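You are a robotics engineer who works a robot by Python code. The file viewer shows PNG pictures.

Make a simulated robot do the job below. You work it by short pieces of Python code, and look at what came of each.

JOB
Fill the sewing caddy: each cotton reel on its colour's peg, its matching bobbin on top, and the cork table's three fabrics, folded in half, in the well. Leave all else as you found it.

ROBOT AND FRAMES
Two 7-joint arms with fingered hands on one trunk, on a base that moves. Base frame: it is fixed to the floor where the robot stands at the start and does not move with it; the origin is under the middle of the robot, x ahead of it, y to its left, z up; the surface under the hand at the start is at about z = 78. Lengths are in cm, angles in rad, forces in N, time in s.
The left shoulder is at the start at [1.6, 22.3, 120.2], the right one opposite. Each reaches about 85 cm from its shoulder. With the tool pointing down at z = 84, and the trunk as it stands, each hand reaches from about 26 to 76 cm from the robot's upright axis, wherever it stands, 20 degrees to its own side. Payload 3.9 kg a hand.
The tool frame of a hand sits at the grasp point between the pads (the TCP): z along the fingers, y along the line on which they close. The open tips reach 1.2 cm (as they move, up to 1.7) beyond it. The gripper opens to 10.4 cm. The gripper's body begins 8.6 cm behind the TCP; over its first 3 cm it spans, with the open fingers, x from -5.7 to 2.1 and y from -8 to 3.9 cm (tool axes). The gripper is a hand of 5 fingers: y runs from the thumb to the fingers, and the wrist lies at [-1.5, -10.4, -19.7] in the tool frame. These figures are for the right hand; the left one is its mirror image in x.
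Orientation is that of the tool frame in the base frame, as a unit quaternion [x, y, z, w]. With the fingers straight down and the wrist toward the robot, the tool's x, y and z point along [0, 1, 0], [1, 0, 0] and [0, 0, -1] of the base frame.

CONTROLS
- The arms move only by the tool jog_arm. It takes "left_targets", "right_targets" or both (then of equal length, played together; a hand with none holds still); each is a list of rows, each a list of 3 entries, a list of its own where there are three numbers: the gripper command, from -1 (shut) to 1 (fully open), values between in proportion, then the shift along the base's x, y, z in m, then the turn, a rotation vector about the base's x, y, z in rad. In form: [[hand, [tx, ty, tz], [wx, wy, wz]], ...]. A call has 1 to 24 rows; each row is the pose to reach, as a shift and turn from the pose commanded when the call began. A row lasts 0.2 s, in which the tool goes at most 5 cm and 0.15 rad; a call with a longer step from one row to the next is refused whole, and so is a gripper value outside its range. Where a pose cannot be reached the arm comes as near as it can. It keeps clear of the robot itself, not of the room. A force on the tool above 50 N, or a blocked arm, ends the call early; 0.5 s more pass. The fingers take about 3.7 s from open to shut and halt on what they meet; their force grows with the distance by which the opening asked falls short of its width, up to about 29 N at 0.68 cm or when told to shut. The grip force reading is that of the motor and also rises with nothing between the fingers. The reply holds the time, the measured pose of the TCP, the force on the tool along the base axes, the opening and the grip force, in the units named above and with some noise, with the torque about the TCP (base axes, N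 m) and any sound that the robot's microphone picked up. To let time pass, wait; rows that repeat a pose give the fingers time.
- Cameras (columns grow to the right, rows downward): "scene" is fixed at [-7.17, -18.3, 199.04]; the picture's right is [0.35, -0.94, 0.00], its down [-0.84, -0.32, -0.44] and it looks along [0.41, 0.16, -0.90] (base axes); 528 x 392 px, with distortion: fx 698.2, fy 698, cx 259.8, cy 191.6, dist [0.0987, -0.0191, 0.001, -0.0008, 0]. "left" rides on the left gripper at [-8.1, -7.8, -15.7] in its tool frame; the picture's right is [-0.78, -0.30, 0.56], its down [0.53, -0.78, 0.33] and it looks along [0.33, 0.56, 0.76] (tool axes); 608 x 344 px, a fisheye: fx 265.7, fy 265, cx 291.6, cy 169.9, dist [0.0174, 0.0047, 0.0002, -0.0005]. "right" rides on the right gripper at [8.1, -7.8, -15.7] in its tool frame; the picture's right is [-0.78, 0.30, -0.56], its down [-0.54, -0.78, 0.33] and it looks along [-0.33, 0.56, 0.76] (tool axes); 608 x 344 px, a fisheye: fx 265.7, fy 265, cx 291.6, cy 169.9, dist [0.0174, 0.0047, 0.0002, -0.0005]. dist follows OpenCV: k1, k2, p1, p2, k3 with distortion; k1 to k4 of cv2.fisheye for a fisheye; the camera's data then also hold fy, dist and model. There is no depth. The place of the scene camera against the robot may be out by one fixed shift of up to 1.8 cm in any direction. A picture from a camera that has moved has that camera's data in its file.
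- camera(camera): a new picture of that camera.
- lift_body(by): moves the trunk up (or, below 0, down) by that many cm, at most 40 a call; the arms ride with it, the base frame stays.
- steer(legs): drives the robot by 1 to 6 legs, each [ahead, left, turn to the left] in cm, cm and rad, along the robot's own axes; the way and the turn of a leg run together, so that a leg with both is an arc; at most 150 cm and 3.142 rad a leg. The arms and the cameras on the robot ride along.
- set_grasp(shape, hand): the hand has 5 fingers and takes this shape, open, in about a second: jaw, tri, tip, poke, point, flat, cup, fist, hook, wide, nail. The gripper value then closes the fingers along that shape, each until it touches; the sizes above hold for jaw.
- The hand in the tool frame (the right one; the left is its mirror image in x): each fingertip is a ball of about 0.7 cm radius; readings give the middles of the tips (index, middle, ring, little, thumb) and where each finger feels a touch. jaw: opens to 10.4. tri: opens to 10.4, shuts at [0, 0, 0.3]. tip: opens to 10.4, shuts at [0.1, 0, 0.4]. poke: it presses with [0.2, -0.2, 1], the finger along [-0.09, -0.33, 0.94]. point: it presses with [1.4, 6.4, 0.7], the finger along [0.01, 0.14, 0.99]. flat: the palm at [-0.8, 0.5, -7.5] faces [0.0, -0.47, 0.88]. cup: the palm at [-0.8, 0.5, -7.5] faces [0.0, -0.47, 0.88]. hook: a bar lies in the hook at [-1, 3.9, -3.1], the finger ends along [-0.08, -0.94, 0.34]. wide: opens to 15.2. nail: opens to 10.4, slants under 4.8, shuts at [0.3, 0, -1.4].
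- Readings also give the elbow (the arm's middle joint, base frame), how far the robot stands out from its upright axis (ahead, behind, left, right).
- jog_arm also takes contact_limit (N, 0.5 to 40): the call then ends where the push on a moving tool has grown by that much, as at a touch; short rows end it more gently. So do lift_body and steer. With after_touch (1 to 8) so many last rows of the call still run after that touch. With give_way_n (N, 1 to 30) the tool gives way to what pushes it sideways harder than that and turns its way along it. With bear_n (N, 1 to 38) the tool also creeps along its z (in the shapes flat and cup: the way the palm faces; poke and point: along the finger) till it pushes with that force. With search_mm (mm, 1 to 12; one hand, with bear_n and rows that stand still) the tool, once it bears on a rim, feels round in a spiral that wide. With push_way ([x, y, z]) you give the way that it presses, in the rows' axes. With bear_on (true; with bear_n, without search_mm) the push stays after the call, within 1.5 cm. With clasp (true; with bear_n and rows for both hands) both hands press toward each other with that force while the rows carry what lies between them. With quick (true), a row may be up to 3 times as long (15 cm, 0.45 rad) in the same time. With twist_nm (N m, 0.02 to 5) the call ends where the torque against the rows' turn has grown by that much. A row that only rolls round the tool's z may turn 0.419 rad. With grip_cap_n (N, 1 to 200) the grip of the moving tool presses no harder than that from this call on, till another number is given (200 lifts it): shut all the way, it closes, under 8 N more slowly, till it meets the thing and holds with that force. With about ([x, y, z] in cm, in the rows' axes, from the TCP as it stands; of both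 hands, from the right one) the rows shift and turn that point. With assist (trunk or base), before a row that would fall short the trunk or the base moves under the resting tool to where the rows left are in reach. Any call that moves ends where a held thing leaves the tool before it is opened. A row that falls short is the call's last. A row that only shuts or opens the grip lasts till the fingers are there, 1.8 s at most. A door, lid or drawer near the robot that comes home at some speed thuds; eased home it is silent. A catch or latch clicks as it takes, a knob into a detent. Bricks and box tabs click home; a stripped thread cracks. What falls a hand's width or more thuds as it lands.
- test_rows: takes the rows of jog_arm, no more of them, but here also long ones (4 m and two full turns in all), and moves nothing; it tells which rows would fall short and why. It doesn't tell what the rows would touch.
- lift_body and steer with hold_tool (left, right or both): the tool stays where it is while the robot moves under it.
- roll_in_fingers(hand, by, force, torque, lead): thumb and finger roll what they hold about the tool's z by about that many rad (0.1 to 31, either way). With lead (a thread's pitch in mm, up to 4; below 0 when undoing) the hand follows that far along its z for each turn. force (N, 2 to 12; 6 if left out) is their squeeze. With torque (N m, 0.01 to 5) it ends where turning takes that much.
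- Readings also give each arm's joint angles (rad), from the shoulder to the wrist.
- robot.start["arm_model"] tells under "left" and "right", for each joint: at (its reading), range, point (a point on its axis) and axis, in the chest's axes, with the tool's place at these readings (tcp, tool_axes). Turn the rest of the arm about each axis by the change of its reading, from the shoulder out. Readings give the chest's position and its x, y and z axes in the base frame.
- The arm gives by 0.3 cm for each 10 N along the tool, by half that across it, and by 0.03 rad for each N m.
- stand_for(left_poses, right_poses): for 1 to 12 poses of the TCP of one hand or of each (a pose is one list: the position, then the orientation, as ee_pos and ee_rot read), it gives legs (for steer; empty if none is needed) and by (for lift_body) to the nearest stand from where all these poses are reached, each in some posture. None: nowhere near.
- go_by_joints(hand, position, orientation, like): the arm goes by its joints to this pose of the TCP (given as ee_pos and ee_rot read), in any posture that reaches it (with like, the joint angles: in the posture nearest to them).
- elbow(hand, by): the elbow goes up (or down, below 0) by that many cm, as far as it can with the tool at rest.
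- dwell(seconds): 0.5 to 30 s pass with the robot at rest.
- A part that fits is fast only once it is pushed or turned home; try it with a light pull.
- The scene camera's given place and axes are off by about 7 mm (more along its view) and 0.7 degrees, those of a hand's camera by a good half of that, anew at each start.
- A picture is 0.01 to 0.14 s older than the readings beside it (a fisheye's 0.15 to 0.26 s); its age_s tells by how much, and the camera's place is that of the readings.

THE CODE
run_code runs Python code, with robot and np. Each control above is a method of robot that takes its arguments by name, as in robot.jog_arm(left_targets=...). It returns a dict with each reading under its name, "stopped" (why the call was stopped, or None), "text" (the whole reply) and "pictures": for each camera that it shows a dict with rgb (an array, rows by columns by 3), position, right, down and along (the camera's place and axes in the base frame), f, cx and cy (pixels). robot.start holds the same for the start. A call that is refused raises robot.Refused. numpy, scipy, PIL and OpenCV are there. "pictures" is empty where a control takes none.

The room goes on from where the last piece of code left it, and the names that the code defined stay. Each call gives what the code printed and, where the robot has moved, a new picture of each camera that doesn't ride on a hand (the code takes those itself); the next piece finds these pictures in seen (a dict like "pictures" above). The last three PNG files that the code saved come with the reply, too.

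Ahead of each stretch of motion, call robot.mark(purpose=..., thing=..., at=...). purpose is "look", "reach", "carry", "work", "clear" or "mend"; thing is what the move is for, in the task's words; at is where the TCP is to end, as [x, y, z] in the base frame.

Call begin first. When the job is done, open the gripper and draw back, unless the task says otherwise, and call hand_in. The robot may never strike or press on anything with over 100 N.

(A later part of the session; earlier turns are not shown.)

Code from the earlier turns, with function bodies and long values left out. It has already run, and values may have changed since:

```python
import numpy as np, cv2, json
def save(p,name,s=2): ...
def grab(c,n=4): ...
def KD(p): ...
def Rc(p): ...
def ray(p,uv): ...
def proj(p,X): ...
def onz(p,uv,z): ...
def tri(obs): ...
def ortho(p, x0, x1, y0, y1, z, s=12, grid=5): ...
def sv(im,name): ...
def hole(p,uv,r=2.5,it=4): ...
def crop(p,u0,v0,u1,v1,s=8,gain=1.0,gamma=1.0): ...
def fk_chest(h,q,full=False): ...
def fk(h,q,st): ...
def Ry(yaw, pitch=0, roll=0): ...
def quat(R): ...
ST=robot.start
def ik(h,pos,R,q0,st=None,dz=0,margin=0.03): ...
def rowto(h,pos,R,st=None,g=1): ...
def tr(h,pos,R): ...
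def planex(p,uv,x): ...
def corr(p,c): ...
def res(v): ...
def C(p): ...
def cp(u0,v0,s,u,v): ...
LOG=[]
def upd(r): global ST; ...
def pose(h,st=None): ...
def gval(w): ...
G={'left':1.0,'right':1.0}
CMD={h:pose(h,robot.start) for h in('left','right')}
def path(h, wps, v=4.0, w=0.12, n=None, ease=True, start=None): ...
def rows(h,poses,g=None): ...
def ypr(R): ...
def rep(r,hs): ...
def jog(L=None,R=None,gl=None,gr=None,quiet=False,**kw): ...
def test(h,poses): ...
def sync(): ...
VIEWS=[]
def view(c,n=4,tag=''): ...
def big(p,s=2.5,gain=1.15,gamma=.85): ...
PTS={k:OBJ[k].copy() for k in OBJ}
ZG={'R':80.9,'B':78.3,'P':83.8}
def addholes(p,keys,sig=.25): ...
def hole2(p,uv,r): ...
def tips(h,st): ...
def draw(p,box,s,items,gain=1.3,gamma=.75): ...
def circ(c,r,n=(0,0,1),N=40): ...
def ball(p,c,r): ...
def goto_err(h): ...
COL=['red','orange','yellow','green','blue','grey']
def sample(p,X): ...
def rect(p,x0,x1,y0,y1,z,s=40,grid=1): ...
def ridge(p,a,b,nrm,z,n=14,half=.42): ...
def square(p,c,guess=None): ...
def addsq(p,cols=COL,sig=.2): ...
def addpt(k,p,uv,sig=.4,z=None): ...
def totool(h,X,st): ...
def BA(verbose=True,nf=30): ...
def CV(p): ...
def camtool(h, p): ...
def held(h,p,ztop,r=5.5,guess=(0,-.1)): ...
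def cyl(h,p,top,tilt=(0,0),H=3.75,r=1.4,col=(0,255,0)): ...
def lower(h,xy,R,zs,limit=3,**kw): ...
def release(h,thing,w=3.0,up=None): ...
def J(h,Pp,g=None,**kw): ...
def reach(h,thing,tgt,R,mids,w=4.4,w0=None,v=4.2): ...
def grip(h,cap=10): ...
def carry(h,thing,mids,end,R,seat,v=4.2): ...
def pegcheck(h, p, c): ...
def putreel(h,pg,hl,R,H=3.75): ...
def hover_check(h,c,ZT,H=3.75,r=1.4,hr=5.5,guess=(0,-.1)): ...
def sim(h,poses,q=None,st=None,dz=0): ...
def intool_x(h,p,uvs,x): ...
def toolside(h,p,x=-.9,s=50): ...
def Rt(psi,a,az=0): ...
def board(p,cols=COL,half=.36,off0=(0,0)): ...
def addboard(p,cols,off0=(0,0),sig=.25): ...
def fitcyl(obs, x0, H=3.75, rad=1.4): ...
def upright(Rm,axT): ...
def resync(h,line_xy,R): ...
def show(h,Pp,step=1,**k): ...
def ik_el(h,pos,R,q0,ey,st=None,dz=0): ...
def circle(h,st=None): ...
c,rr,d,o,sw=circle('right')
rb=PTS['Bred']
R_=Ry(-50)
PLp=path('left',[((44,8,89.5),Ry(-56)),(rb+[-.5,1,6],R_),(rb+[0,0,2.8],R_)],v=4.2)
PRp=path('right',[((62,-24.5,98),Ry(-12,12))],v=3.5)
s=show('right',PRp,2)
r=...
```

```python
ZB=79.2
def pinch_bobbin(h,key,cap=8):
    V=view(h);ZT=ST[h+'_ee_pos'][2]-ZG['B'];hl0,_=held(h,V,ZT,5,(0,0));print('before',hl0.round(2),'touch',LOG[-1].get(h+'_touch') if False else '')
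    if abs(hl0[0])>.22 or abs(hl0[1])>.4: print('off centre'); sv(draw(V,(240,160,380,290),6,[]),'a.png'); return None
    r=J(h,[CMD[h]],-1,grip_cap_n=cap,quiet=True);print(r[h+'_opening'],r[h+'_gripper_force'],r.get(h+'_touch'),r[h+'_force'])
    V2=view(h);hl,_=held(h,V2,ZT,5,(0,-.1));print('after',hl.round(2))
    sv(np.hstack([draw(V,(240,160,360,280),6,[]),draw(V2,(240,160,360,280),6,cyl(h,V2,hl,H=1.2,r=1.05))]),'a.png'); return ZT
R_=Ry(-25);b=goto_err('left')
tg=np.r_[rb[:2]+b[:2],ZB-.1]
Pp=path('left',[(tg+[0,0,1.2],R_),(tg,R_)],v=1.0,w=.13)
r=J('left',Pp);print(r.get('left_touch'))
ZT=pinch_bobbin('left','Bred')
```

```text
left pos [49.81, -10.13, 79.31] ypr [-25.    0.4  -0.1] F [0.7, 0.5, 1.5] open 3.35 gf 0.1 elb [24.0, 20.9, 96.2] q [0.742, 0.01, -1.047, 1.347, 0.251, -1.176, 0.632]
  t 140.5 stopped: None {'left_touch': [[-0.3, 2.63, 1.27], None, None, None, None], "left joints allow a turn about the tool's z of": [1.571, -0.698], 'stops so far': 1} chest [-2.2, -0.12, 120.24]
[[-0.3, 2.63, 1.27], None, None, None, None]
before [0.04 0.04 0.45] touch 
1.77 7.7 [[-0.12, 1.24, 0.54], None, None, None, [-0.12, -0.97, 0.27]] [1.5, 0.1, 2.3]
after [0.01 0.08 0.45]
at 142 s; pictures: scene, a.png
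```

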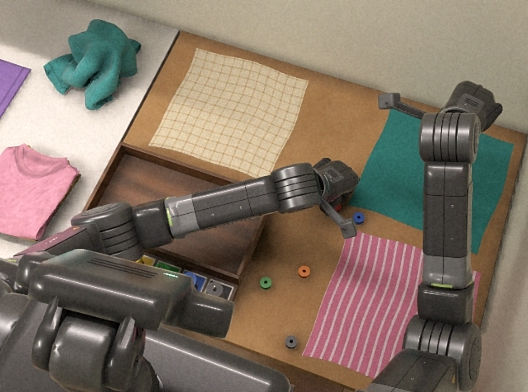

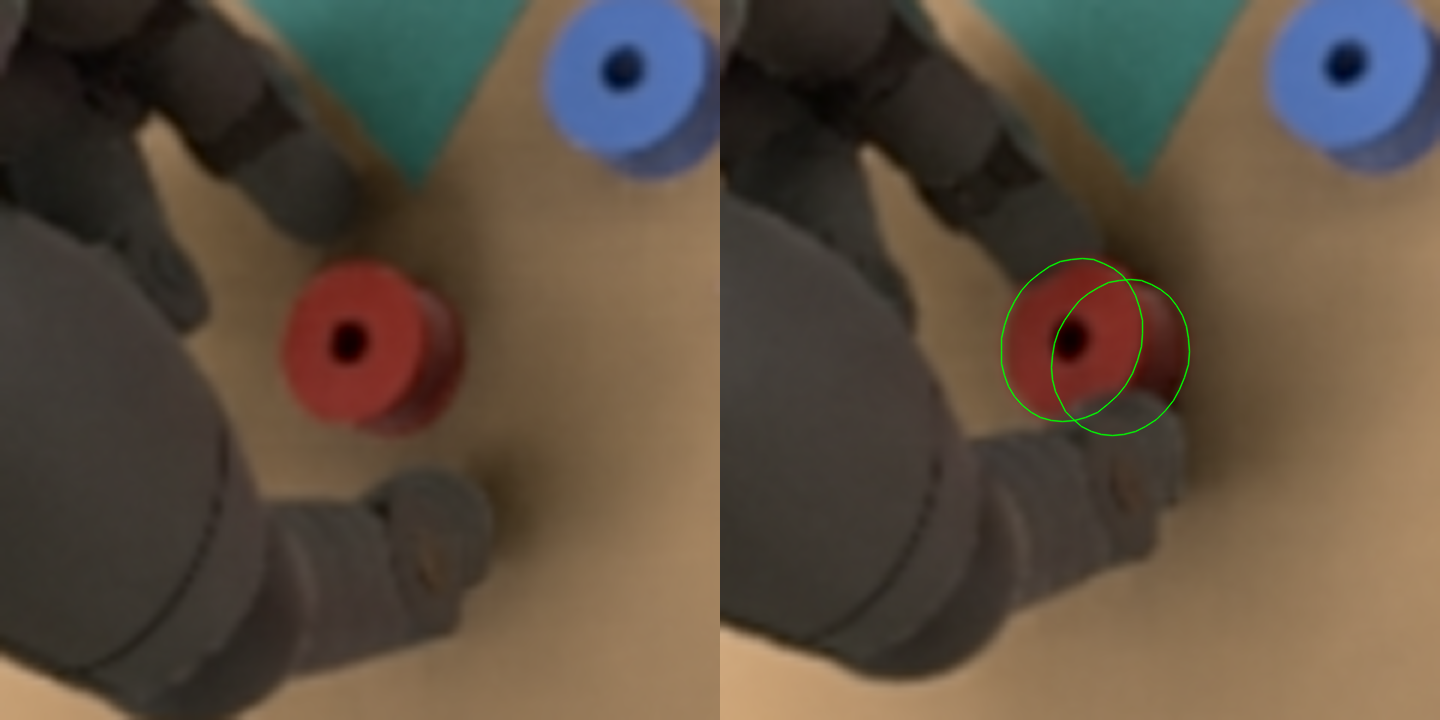

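```python
def hover_b(h,c,ZT):
    V=view(h);hl,uv=held(h,V,ZT,5,(0,0));i=COL.index(c);off,n=board(V,COL[max(0,i-1):i+3])
    pg=PTS['P'+c]+np.r_[off if off is not None else [0,0],0];w=pose(h)[0]+pose(h)[1]@hl
    print('held',hl.round(2),'off',off,n,'peg',pg.round(2),'thing',w.round(2),ST.get(h+'_touch'))
    sv(draw(V,(250,165,370,275),8,cyl(h,V,hl,H=1.2,r=1.05)+[(np.array([pg,pg-[0,0,1.6]]),(0,255,255))]),'a.png'); return V,hl,pg
def carry_b(c,name,mids,R_=Ry(-66)):
    p0,R0c=CMD['left'];end=np.r_[PTS['P'+c][:2],87.2]
    robot.mark(purpose='carry',thing=name,at=np.round([end[0],end[1],84.8],1).tolist())
    Pp=[(p0+[0,0,.9],R0c)]+path('left',[(p0+[-.3,.3,4.5],R0c)]+mids+[(end,R_)],v=4.2,start=(p0+[0,0,.9],R0c))
    t=test('left',Pp)
    if 'every' not in t: print(t); return
    return J('left',Pp)
r=carry_b('red','red bobbin',[((44,2,87.5),Ry(-40)),((31,23,88),Ry(-62))])
V,hl,pg=hover_b('left','red',ZT)
```

```text
left pos [25.33, 29.02, 87.28] ypr [-66.    0.1   0.1] F [0.3, 0.2, -0.1] open 1.77 gf 7.9 elb [2.6, 54.9, 123.7] q [0.161, 1.719, -0.766, 2.293, 1.791, -0.464, -0.827]
  t 146.3 stopped: None {'left_touch': [[0.09, 0.99, 0.42], None, None, None, [-0.22, -1.02, 0.3]], "left joints allow a turn about the tool's z of": [3.316, -0.175], 'stops so far': 1} chest [-2.31, 0.13, 120.11]
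held [-0.06  0.05  0.45] off [ 0.02767143 -0.2120123 ] (39, 41) peg [25.43 28.9  84.81] thing [25.3  28.96 86.83] [[0.09, 0.99, 0.42], None, None, None, [-0.22, -1.02, 0.3]]
at 146 s; pictures: scene, a.png
```

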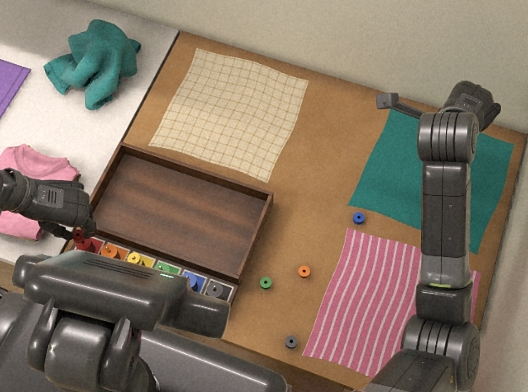

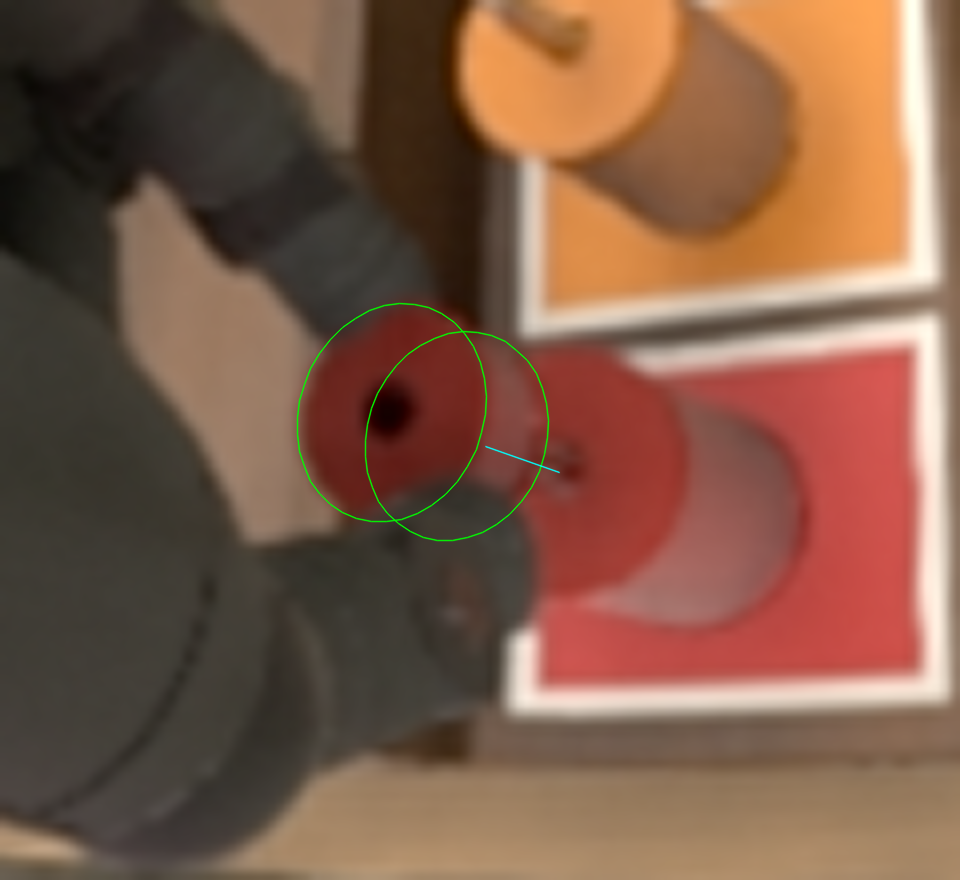

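```python
def putbob(h,pg,hl,R):
    xy=(pg-R@hl)[:2]; zs=ZG['Q']+3.77+1.15+hl[2]+.12; b=goto_err(h)
    r=lower(h,xy,R,[zs+2.1,zs+1.7,zs+1.35,zs+1.0,zs+.5,zs],limit=3)
    if r['stopped']: CMD[h]=(np.r_[xy+b[:2],pose(h)[0][2]+b[2]],R)
    V=view(h);sv(draw(V,(250,165,370,275),6,[]),'a.png');print('seat',round(zs,2));return r
r=putbob('left',pg,hl,Ry(-66))
```

```text
left pos [25.48, 29.01, 84.89] ypr [-66.    0.1   0.1] F [1.2, 1.8, 0.8] open 1.64 gf 8.3 elb [2.9, 55.1, 121.4] q [0.131, 1.649, -0.777, 2.251, 1.71, -0.463, -0.808]
  t 147.9 stopped: None {'left_touch': [[0.05, 0.92, 0.41], None, None, None, [-0.13, -1.07, 0.28]], "left joints allow a turn about the tool's z of": [3.316, 0.0], 'stops so far': 1} chest [-2.29, 0.17, 120.11]
seat 84.88
at 148 s; pictures: scene, a.png
```

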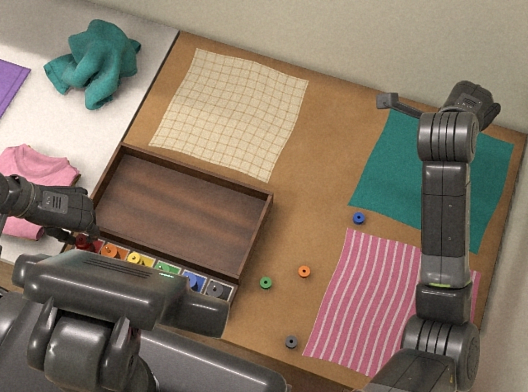

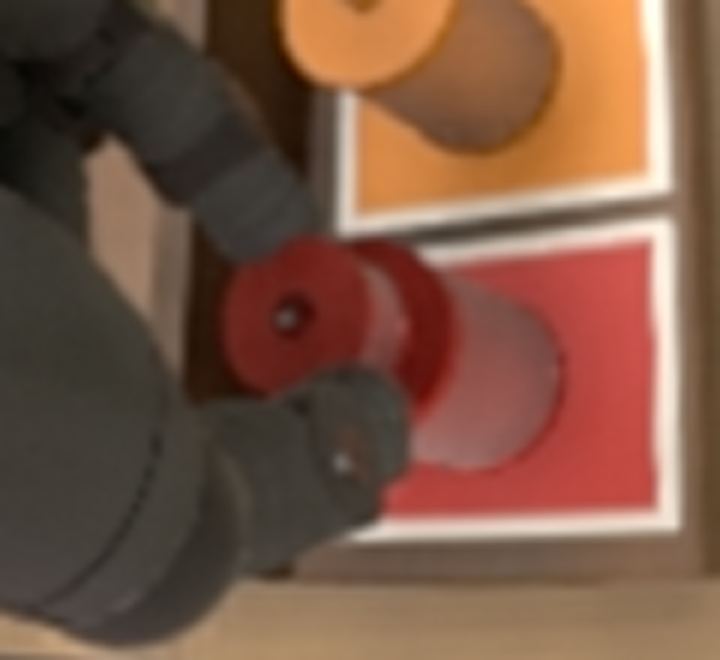

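```python
def segdist(P,A,B):
    t=np.clip((P-A)@(B-A)/((B-A)@(B-A)),0,1); return np.linalg.norm(P-A-t*(B-A))
def pegclear(h,q,st=None):
    pts=fk(h,q,st or ST)[2]; return min(min(segdist(PTS['P'+c],pts[3],pts[5])-5.5,np.linalg.norm(PTS['P'+c]-pts[3])-7.5) for c in COL)
def reach_b(key,name,yaw,mids,z=79.28,dxy=(0,0)):
    p0,R0c=CMD['left'];R_=Ry(yaw);tg=np.r_[PTS[key][:2]+dxy,z]
    robot.mark(purpose='reach',thing=name,at=tg.round(1).tolist())
    Pp=[(p0+[0,0,1.3],R0c)]+path('left',[(p0+[.4,-.2,3],R0c)]+mids+[(tg+[0,.5,6],R_),(tg+[0,0,2.2],R_)],v=4.2,start=(p0+[0,0,1.3],R0c))+[(tg+[0,0,d],R_) for d in(1.1,.35,0)]
    t=test('left',Pp);s=sim('left',Pp);print(t[:80],'elbow',s[-1][0].round(1),'peg clearance',round(min(pegclear('left',a[2]) for a in s),1))
    if 'every' not in t: return
    r=J('left',Pp,np.interp(np.arange(len(Pp)),[1,4],[G['left'],gval(3.4)]));print(r.get('left_touch'),'clear',pegclear('left',r['left_joint angles']));return r
r=release('left','red bobbin',2.8)
r=reach_b('Borange','orange bobbin',-65,[((32,14,88.2),Ry(-66)),((35,-3,87.5),Ry(-65))],dxy=(.03,.08))
ZT=pinch_bobbin('left','Borange')
```

```text
left pos [25.44, 28.95, 84.9] ypr [-66.    0.1   0.1] F [0.1, 0.1, 0.2] open 2.7 gf 0.1 elb [2.9, 55.1, 121.4] q [0.131, 1.649, -0.778, 2.251, 1.71, -0.461, -0.808]
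  t 149.5 stopped: None {'left_mean force': [0.43, 0.65, 0.35], 'right_mean force': [-0.19, -0.33, 0.24], "left joints allow a turn about the tool's z of": [3.316, 0.0], 'stops so far': 1} chest [-2.31, 0.12, 120.12]
every row is in reach elbow [ 26.5  31.1 100.5] peg clearance 8.3
left pos [35.38, -8.7, 79.34] ypr [-65.    0.1   0.3] F [0.5, 0.0, -0.1] open 3.25 gf 0.1 elb [20.0, 28.7, 93.8] q [0.602, 0.253, -1.121, 1.792, 0.602, -1.152, 0.061]
  t 153.9 stopped: None {"left joints allow a turn about the tool's z of": [3.142, -1.222], 'stops so far': 1} chest [-2.23, -0.09, 120.26]
None clear 2.99898413696309
before [ 0.03 -0.13  0.48] touch 
1.43 7.7 [[0.07, 1.07, 0.4], None, None, None, [-0.01, -1.0, 0.35]] [0.4, 0.2, -0.2]
after [ 0.07 -0.03  0.48]
at 155 s; pictures: scene, a.png
```

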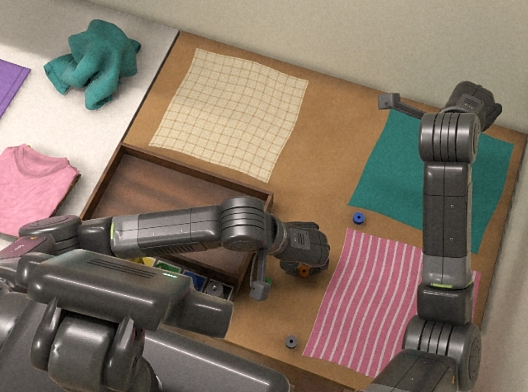

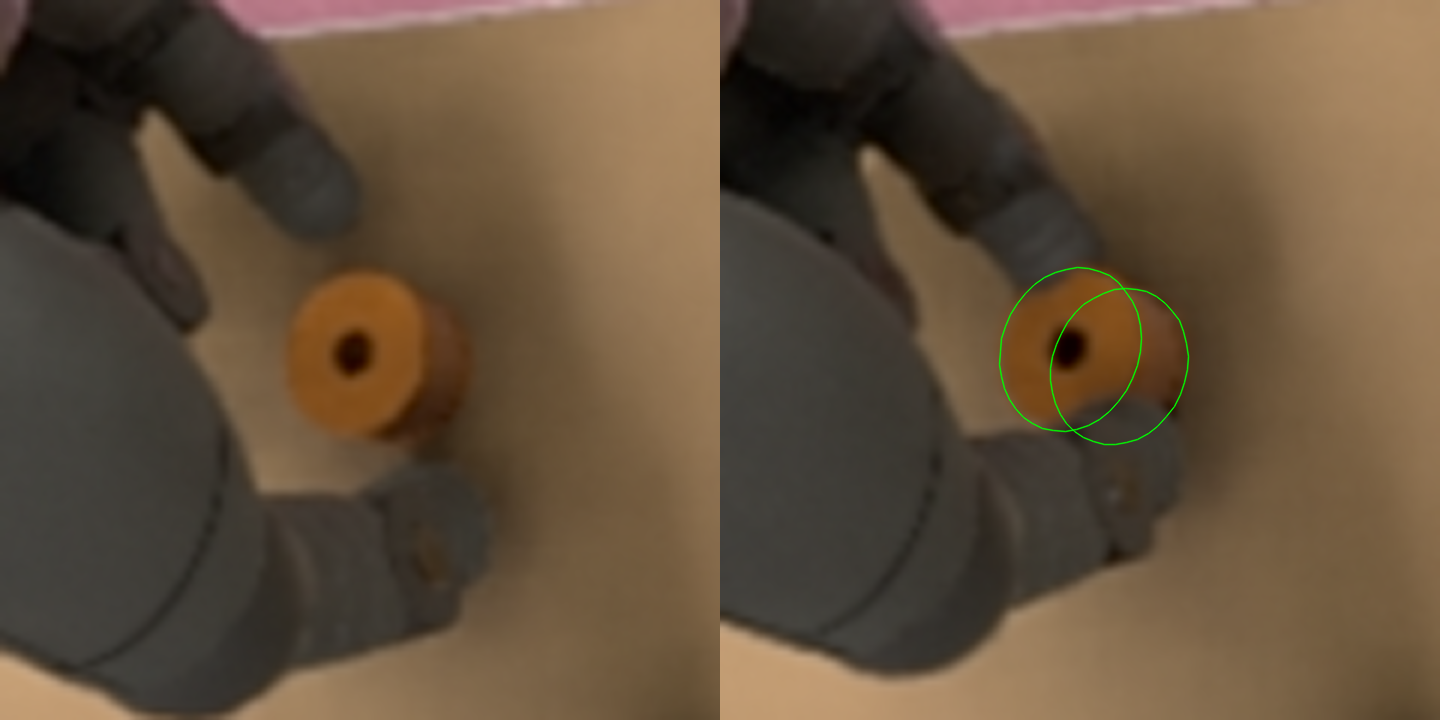

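```python
MOV=[]
_jog=jog
def jog(L=None,R=None,gl=None,gr=None,quiet=False,**kw):
    s0=ST; r=_jog(L=L,R=R,gl=gl,gr=gr,quiet=quiet,**kw); MOV.append((s0,L,R,kw,ST)); return r
r=carry_b('orange','orange bobbin',[((34,-2,87.3),Ry(-65)),((29.5,17,88),Ry(-66))])
V,hl,pg=hover_b('left','orange',ZT)
```

```text
left pos [25.23, 24.18, 87.35] ypr [-65.8   0.2   0.1] F [0.3, -0.2, 0.2] open 1.46 gf 8.4 elb [3.4, 55.0, 118.7] q [0.162, 1.557, -0.702, 2.382, 1.398, -0.588, -0.422]
  t 158.4 stopped: None {'left_touch': [[-0.09, 0.92, 0.41], None, None, None, [0.0, -1.02, 0.23]], "left joints allow a turn about the tool's z of": [3.84, -0.175], 'stops so far': 1} chest [-2.32, 0.11, 120.25]
held [ 0.05 -0.05  0.48] off [-0.07760637  0.07097029] (51, 58) peg [25.33 24.19 84.81] thing [25.26 24.24 86.87] [[-0.09, 0.92, 0.41], None, None, None, [0.0, -1.02, 0.23]]
at 158 s; pictures: scene, a.png
```

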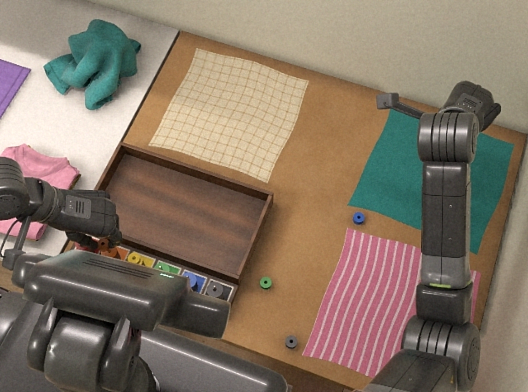

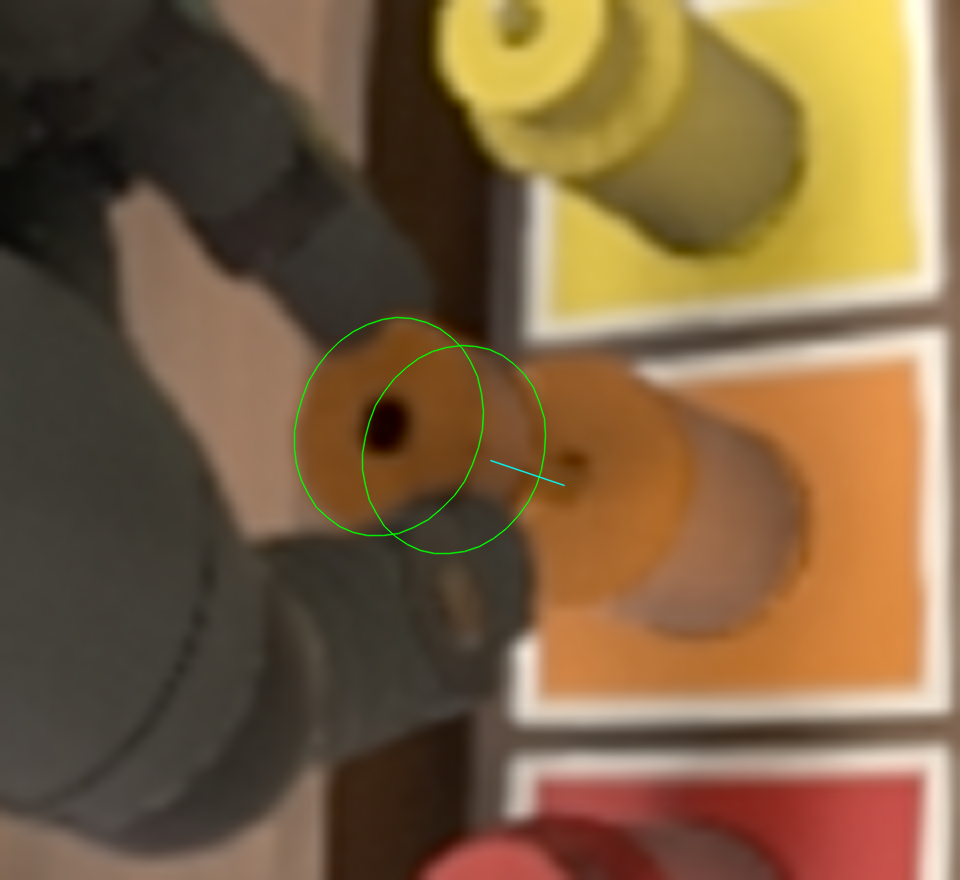

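```python
for c in COL:
    print(c,board(V,[c]),board(VIEWS[-5],[c],off0=(0,-.1)) if False else '')
V2=view('left');print(board(V2,COL[:4]),V2['position'],V['position'])
pg2=pg+[0,-.05,0]
r=putbob('left',pg2,hl,Ry(-66))
```

```text
red (array([-0.05281056,  0.08132226]), (11, 18)) 
orange (array([-0.07418905,  0.05943653]), (11, 16)) 
yellow (array([-0.08525132,  0.02954705]), (13, 14)) 
green (array([-0.09993217,  0.02845892]), (14, 11)) 
blue (array([-0.10595631,  0.04011074]), (15, 9)) 
grey (array([-0.13008532,  0.11772519]), (13, 9)) 
(array([-0.07736528,  0.0707451 ]), (50, 56)) [ 14.55  28.03 103.06] [ 14.55  28.03 103.06]
left pos [25.39, 23.99, 84.87] ypr [-65.8   0.1   0.1] F [0.3, 1.0, 0.1] open 1.43 gf 7.8 elb [3.6, 54.8, 116.3] q [0.138, 1.484, -0.728, 2.337, 1.323, -0.595, -0.422]
  t 160.6 stopped: None {'left_touch': [[0.06, 0.96, 0.37], None, None, None, [0.0, -0.99, 0.35]], "left joints allow a turn about the tool's z of": [4.014, -0.175], 'stops so far': 1} chest [-2.33, 0.12, 120.25]
seat 84.91
at 161 s; pictures: scene, a.png
```

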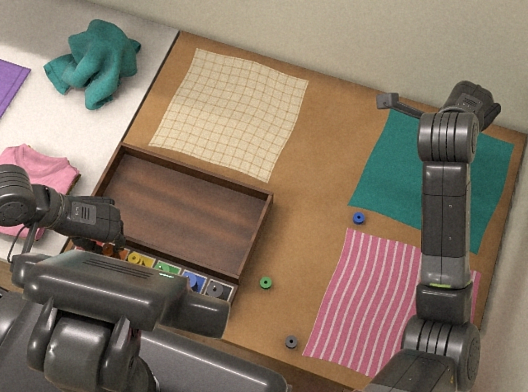

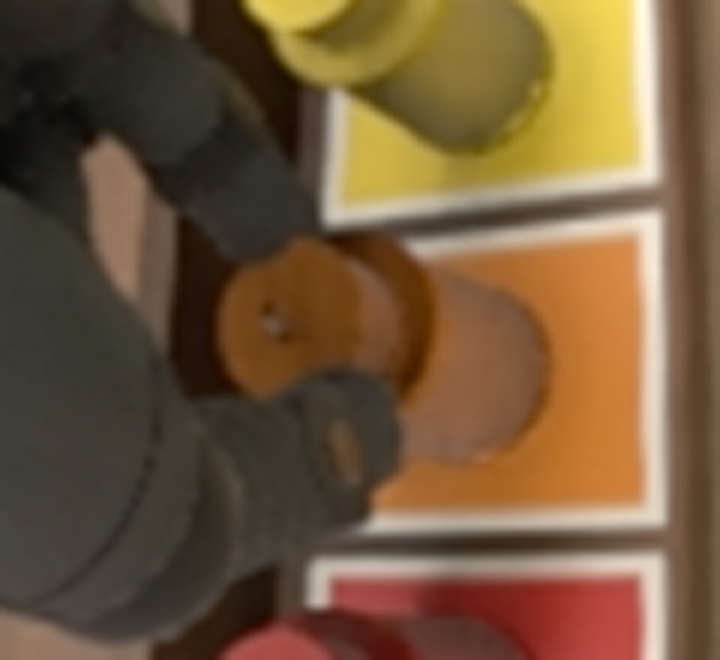

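```python
r=release('left','orange bobbin',2.8)
r=reach_b('Bgreen','green bobbin',-33,[((30,14,88),Ry(-60)),((31.5,2,87.8),Ry(-42))],dxy=(.03,.08))
ZT=pinch_bobbin('left','Bgreen')
```

```text
left pos [25.4, 23.95, 84.9] ypr [-65.8   0.2   0.1] F [0.1, 0.1, 0.0] open 2.64 gf 0.1 elb [3.6, 54.8, 116.2] q [0.14, 1.484, -0.728, 2.337, 1.323, -0.595, -0.421]
  t 162.2 stopped: None {'left_mean force': [0.13, 0.41, 0.04], 'right_mean force': [-0.81, -0.19, -0.09], "left joints allow a turn about the tool's z of": [4.014, -0.175], 'stops so far': 1} chest [-2.33, 0.11, 120.25]
every row is in reach elbow [14.3 32.  91.5] peg clearance 4.7
left pos [30.98, -3.03, 79.41] ypr [-33.3   0.1   0.1] F [0.3, 0.0, 0.2] open 3.07 gf 0.1 elb [13.2, 31.5, 90.9] q [0.37, 0.339, -1.115, 2.093, 0.091, -1.389, 0.649]
  t 166.0 stopped: None {"left joints allow a turn about the tool's z of": [4.189, -1.222], 'stops so far': 1} chest [-2.28, -0.07, 120.23]
None clear 6.33360722180611
before [0.12 0.01 0.55] touch 
1.52 7.8 [[-0.1, 0.78, 0.38], None, None, None, [0.01, -1.23, 0.31]] [0.4, -0.2, 0.2]
after [ 0.05 -0.18  0.55]
at 168 s; pictures: scene, a.png
```

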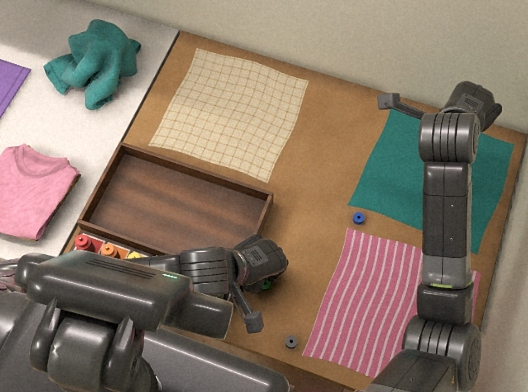

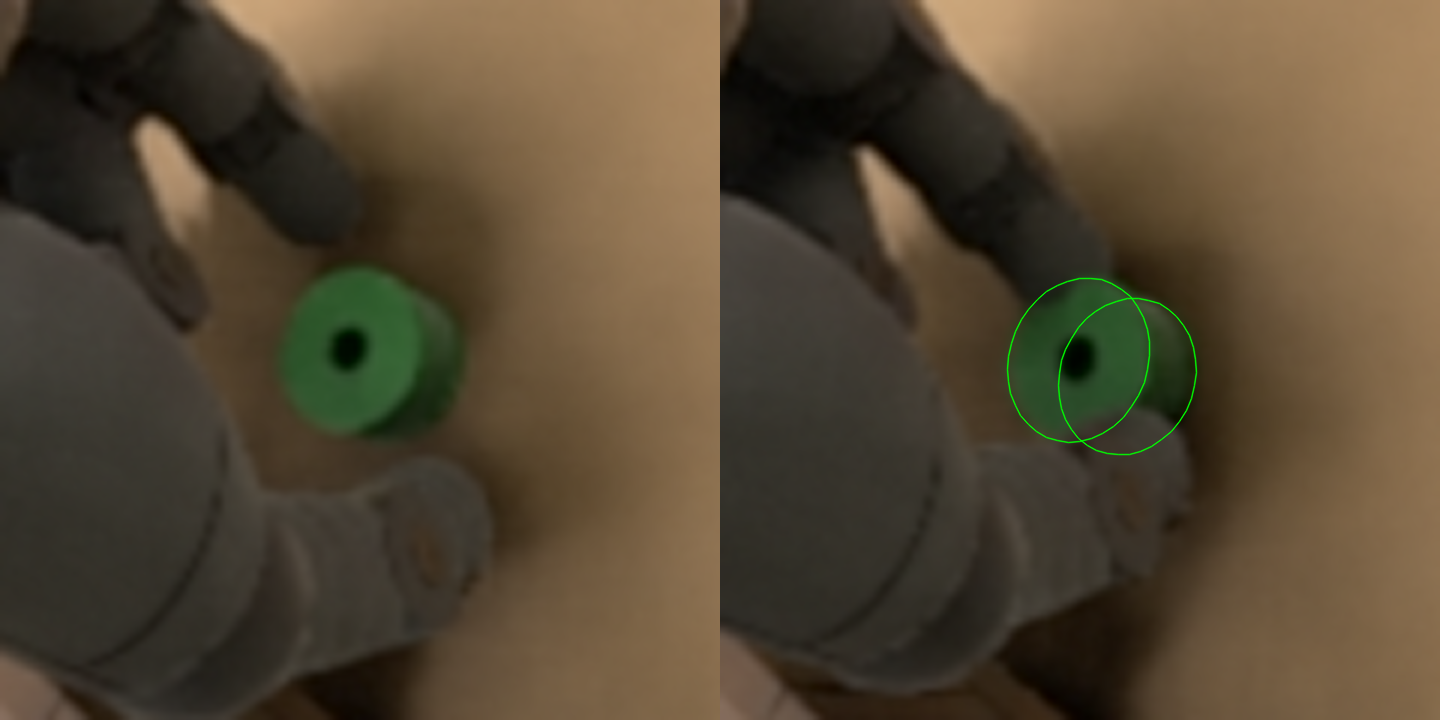

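```python
r=carry_b('green','green bobbin',[((31,1.5,87.5),Ry(-48)),((28,9.5,87.7),Ry(-63))],Ry(-69))
V,hl,pg=hover_b('left','green',ZT)
```

```text
left pos [25.34, 14.01, 87.3] ypr [-68.9   0.3  -0.1] F [0.2, -0.1, -0.1] open 1.49 gf 8.0 elb [8.2, 50.8, 105.2] q [0.349, 1.094, -0.794, 2.454, 1.03, -1.021, -0.101]
  t 170.6 stopped: None {'left_touch': [[-0.07, 0.8, 0.38], None, None, None, [0.01, -1.2, 0.25]], "left joints allow a turn about the tool's z of": [4.363, -0.175], 'stops so far': 1} chest [-2.3, 0.06, 120.24]
held [ 0.01 -0.21  0.55] off [-0.0512784  -0.00928116] (50, 51) peg [25.38 14.12 84.81] thing [25.27 14.21 86.75] [[-0.07, 0.8, 0.38], None, None, None, [0.01, -1.2, 0.25]]
at 171 s; pictures: scene, a.png
```

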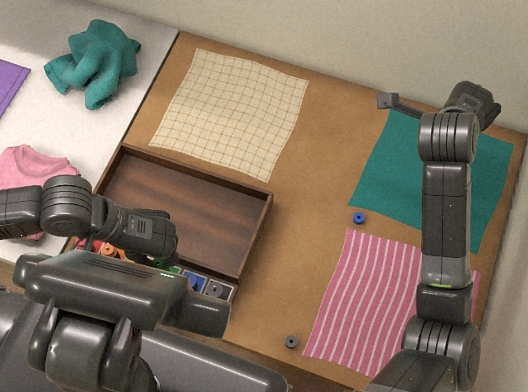

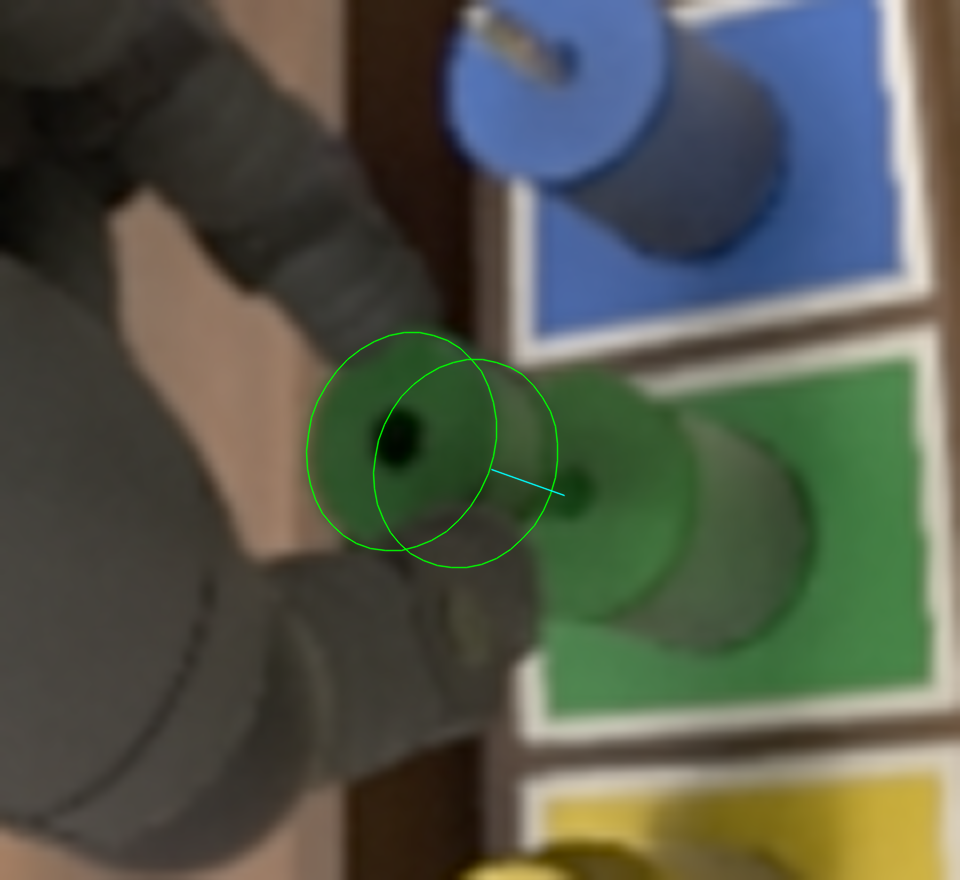

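```python
def putbob(h,pg,hl,R,k=.45):
    zs=ZG['Q']+3.77+1.15+hl[2]+.12; b=goto_err(h); xy=(pg-R@hl)[:2]+k*b[:2]; print('aim',(pg-R@hl)[:2].round(2))
    r=J(h,[(np.r_[xy,z+b[2]],R) for z in(zs+2.1,zs+1.7,zs+1.35,zs+1.0,zs+.5,zs)],contact_limit=3)
    if r['stopped']: CMD[h]=(np.r_[xy,pose(h)[0][2]+b[2]],R)
    V=view(h);sv(draw(V,(250,165,370,275),6,[]),'a.png');print('seat',round(zs,2));return r
r=putbob('left',pg,hl,Ry(-69))
```

```text
aim [25.45 13.92]
left pos [25.44, 13.91, 84.99] ypr [-68.9   0.2  -0.2] F [0.5, 1.6, -0.6] open 1.49 gf 8.1 elb [7.7, 50.4, 104.3] q [0.311, 1.072, -0.826, 2.407, 0.977, -0.981, -0.131]
  t 173.0 stopped: None {'left_touch': [[-0.08, 0.72, 0.38], None, None, None, [0.08, -1.12, 0.28]], "left joints allow a turn about the tool's z of": [4.363, -0.349], 'stops so far': 1} chest [-2.29, 0.1, 120.24]
seat 84.98
at 173 s; pictures: scene, a.png
```

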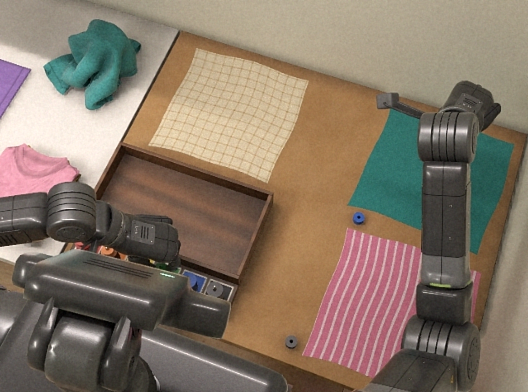

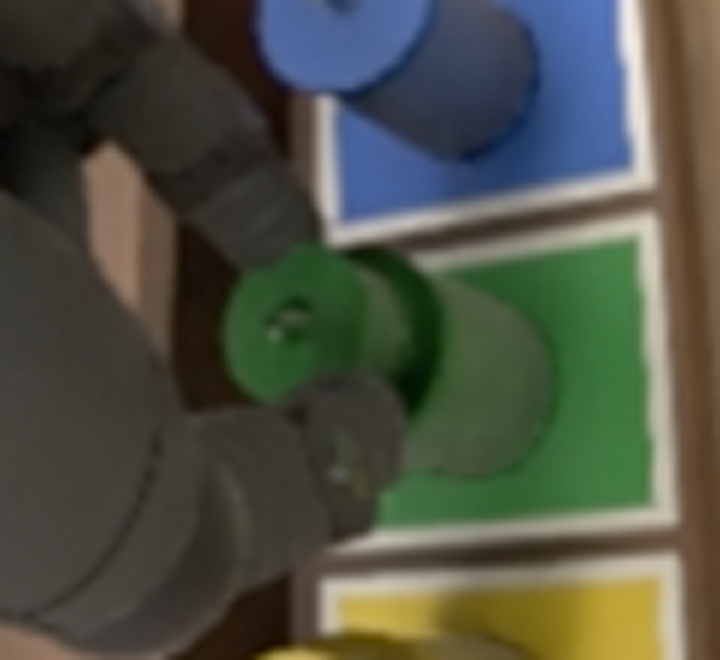

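```python
r=release('left','green bobbin',2.8)
r=reach_b('Bblue','blue bobbin',-78,[((32,7,88),Ry(-70)),((44,-9,87),Ry(-76))],dxy=(.03,.08),z=79.25)
ZT=pinch_bobbin('left','Bblue')
```

```text
left pos [25.42, 13.83, 85.03] ypr [-68.9   0.3  -0.1] F [0.0, 0.0, 0.1] open 2.67 gf 0.0 elb [7.8, 50.3, 104.3] q [0.311, 1.072, -0.824, 2.409, 0.976, -0.983, -0.129]
  t 174.6 stopped: None {'left_mean force': [0.15, 0.32, -0.05], 'right_mean force': [-0.74, -0.15, -0.06], "left joints allow a turn about the tool's z of": [4.363, -0.349], 'stops so far': 1} chest [-2.31, 0.06, 120.24]
every row is in reach elbow [ 28.4  18.5 101.6] peg clearance 7.8
left pos [48.96, -14.81, 79.29] ypr [-77.9   0.3  -0.2] F [0.1, 0.1, 0.1] open 3.19 gf 0.1 elb [29.4, 19.5, 102.9] q [1.019, -0.028, -1.279, 0.984, 1.246, -0.897, -0.527]
  t 179.1 stopped: None {"left joints allow a turn about the tool's z of": [0.524, -1.571], 'stops so far': 1} chest [-2.14, -0.14, 120.21]
None clear 11.06261816221891
before [ 0.03 -0.04  0.43] touch 
1.55 7.8 [[-0.1, 0.81, 0.37], None, None, None, [-0.11, -1.25, 0.37]] [0.2, 0.3, 0.0]
after [ 0.08 -0.26  0.43]
at 181 s; pictures: scene, a.png
```

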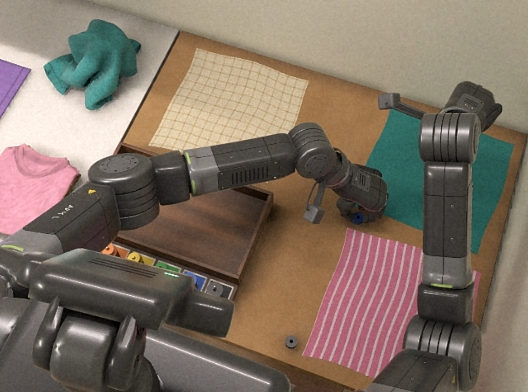

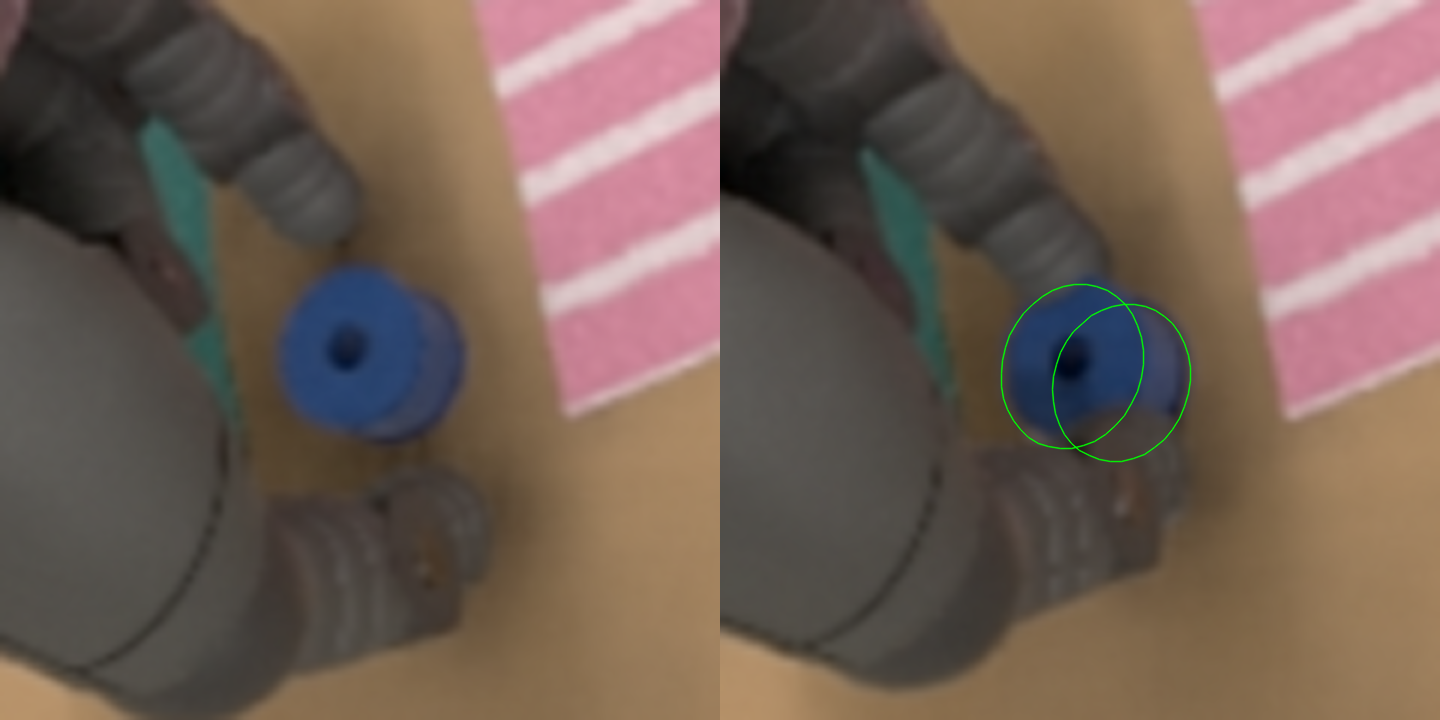

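```python
r=carry_b('blue','blue bobbin',[((43,-8,86.8),Ry(-75)),((31,4,87.8),Ry(-70))],Ry(-69))
V,hl,pg=hover_b('left','blue',ZT)
```

```text
left pos [25.36, 9.05, 87.25] ypr [-68.8   0.2  -0. ] F [0.0, 0.1, 0.1] open 1.55 gf 7.9 elb [15.1, 48.6, 105.8] q [0.742, 0.988, -1.243, 2.452, 0.86, -1.009, 0.192]
  t 183.9 stopped: None {'left_touch': [[-0.18, 0.79, 0.44], None, None, None, [-0.06, -1.28, 0.32]], "left joints allow a turn about the tool's z of": [4.712, -0.175], 'stops so far': 1} chest [-2.27, 0.04, 120.18]
held [ 0.03 -0.21  0.43] off [-0.12143444 -0.06052019] (36, 46) peg [25.32  9.07 84.81] thing [25.31  9.26 86.82] [[-0.18, 0.79, 0.44], None, None, None, [-0.06, -1.28, 0.32]]
at 184 s; pictures: scene, a.png
```

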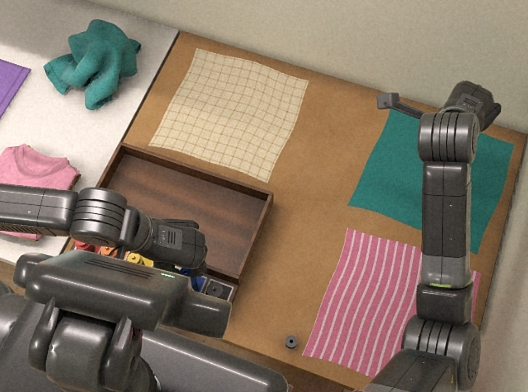

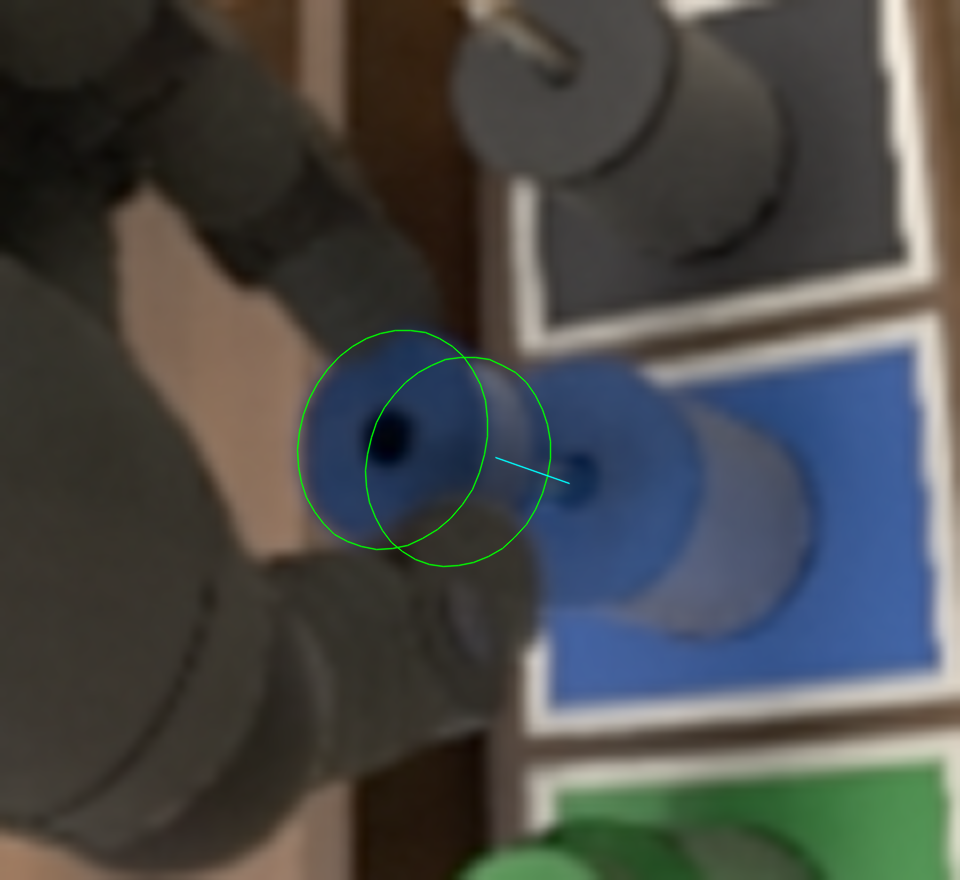

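```python
r=putbob('left',pg+[.02,.07,0],hl,Ry(-69))
import shutil;shutil.copy('a.png','b.png')
if not r['stopped']:
    r=release('left','blue bobbin',2.8)
    r=reach_b('Bgrey','black bobbin',-50,[((25,2,88),Ry(-64)),((23.3,-6,87.3),Ry(-54))],dxy=(.03,.08),z=79.27)
    if r: ZT=pinch_bobbin('left','Bgrey')
```

```text
aim [25.39  8.93]
left pos [25.39, 8.91, 84.86] ypr [-68.8   0.2  -0.2] F [1.0, 0.9, 0.1] open 1.49 gf 8.0 elb [14.5, 48.3, 104.8] q [0.693, 0.974, -1.271, 2.405, 0.801, -0.963, 0.173]
  t 185.5 stopped: None {'left_touch': [[-0.06, 0.87, 0.38], None, None, None, [-0.11, -1.09, 0.31]], "left joints allow a turn about the tool's z of": [4.712, -0.349], 'stops so far': 1} chest [-2.26, 0.05, 120.18]
seat 84.86
left pos [25.37, 8.9, 84.88] ypr [-68.8   0.2  -0. ] F [0.2, 0.2, -0.2] open 2.88 gf 0.0 elb [14.5, 48.3, 104.8] q [0.693, 0.974, -1.271, 2.407, 0.799, -0.965, 0.173]
  t 187.3 stopped: None {'left_mean force': [0.42, 0.4, -0.08], 'right_mean force': [-0.43, 0.14, 0.02], "left joints allow a turn about the tool's z of": [4.712, -0.349], 'stops so far': 1} chest [-2.27, 0.04, 120.18]
every row is in reach elbow [19.1 27.9 92.9] peg clearance 2.8
left pos [22.63, -10.75, 79.38] ypr [-50.    0.2  -0.1] F [-0.2, -0.1, 0.0] open 3.41 gf 0.0 elb [18.9, 28.0, 92.8] q [0.579, 0.234, -1.506, 2.082, 0.138, -1.37, 0.785]
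  t 190.8 stopped: None {"left joints allow a turn about the tool's z of": [3.316, -1.047], 'stops so far': 1} chest [-2.27, -0.1, 120.18]
None clear 2.9124581213757637
before [ 0.06 -0.02  0.52] touch 
1.8 7.8 [[-0.06, 1.12, 0.39], None, None, None, [0.1, -0.82, 0.29]] [-0.3, 0.0, 0.0]
after [0.05 0.14 0.52]
at 193 s; pictures: scene, b.png, a.png
```

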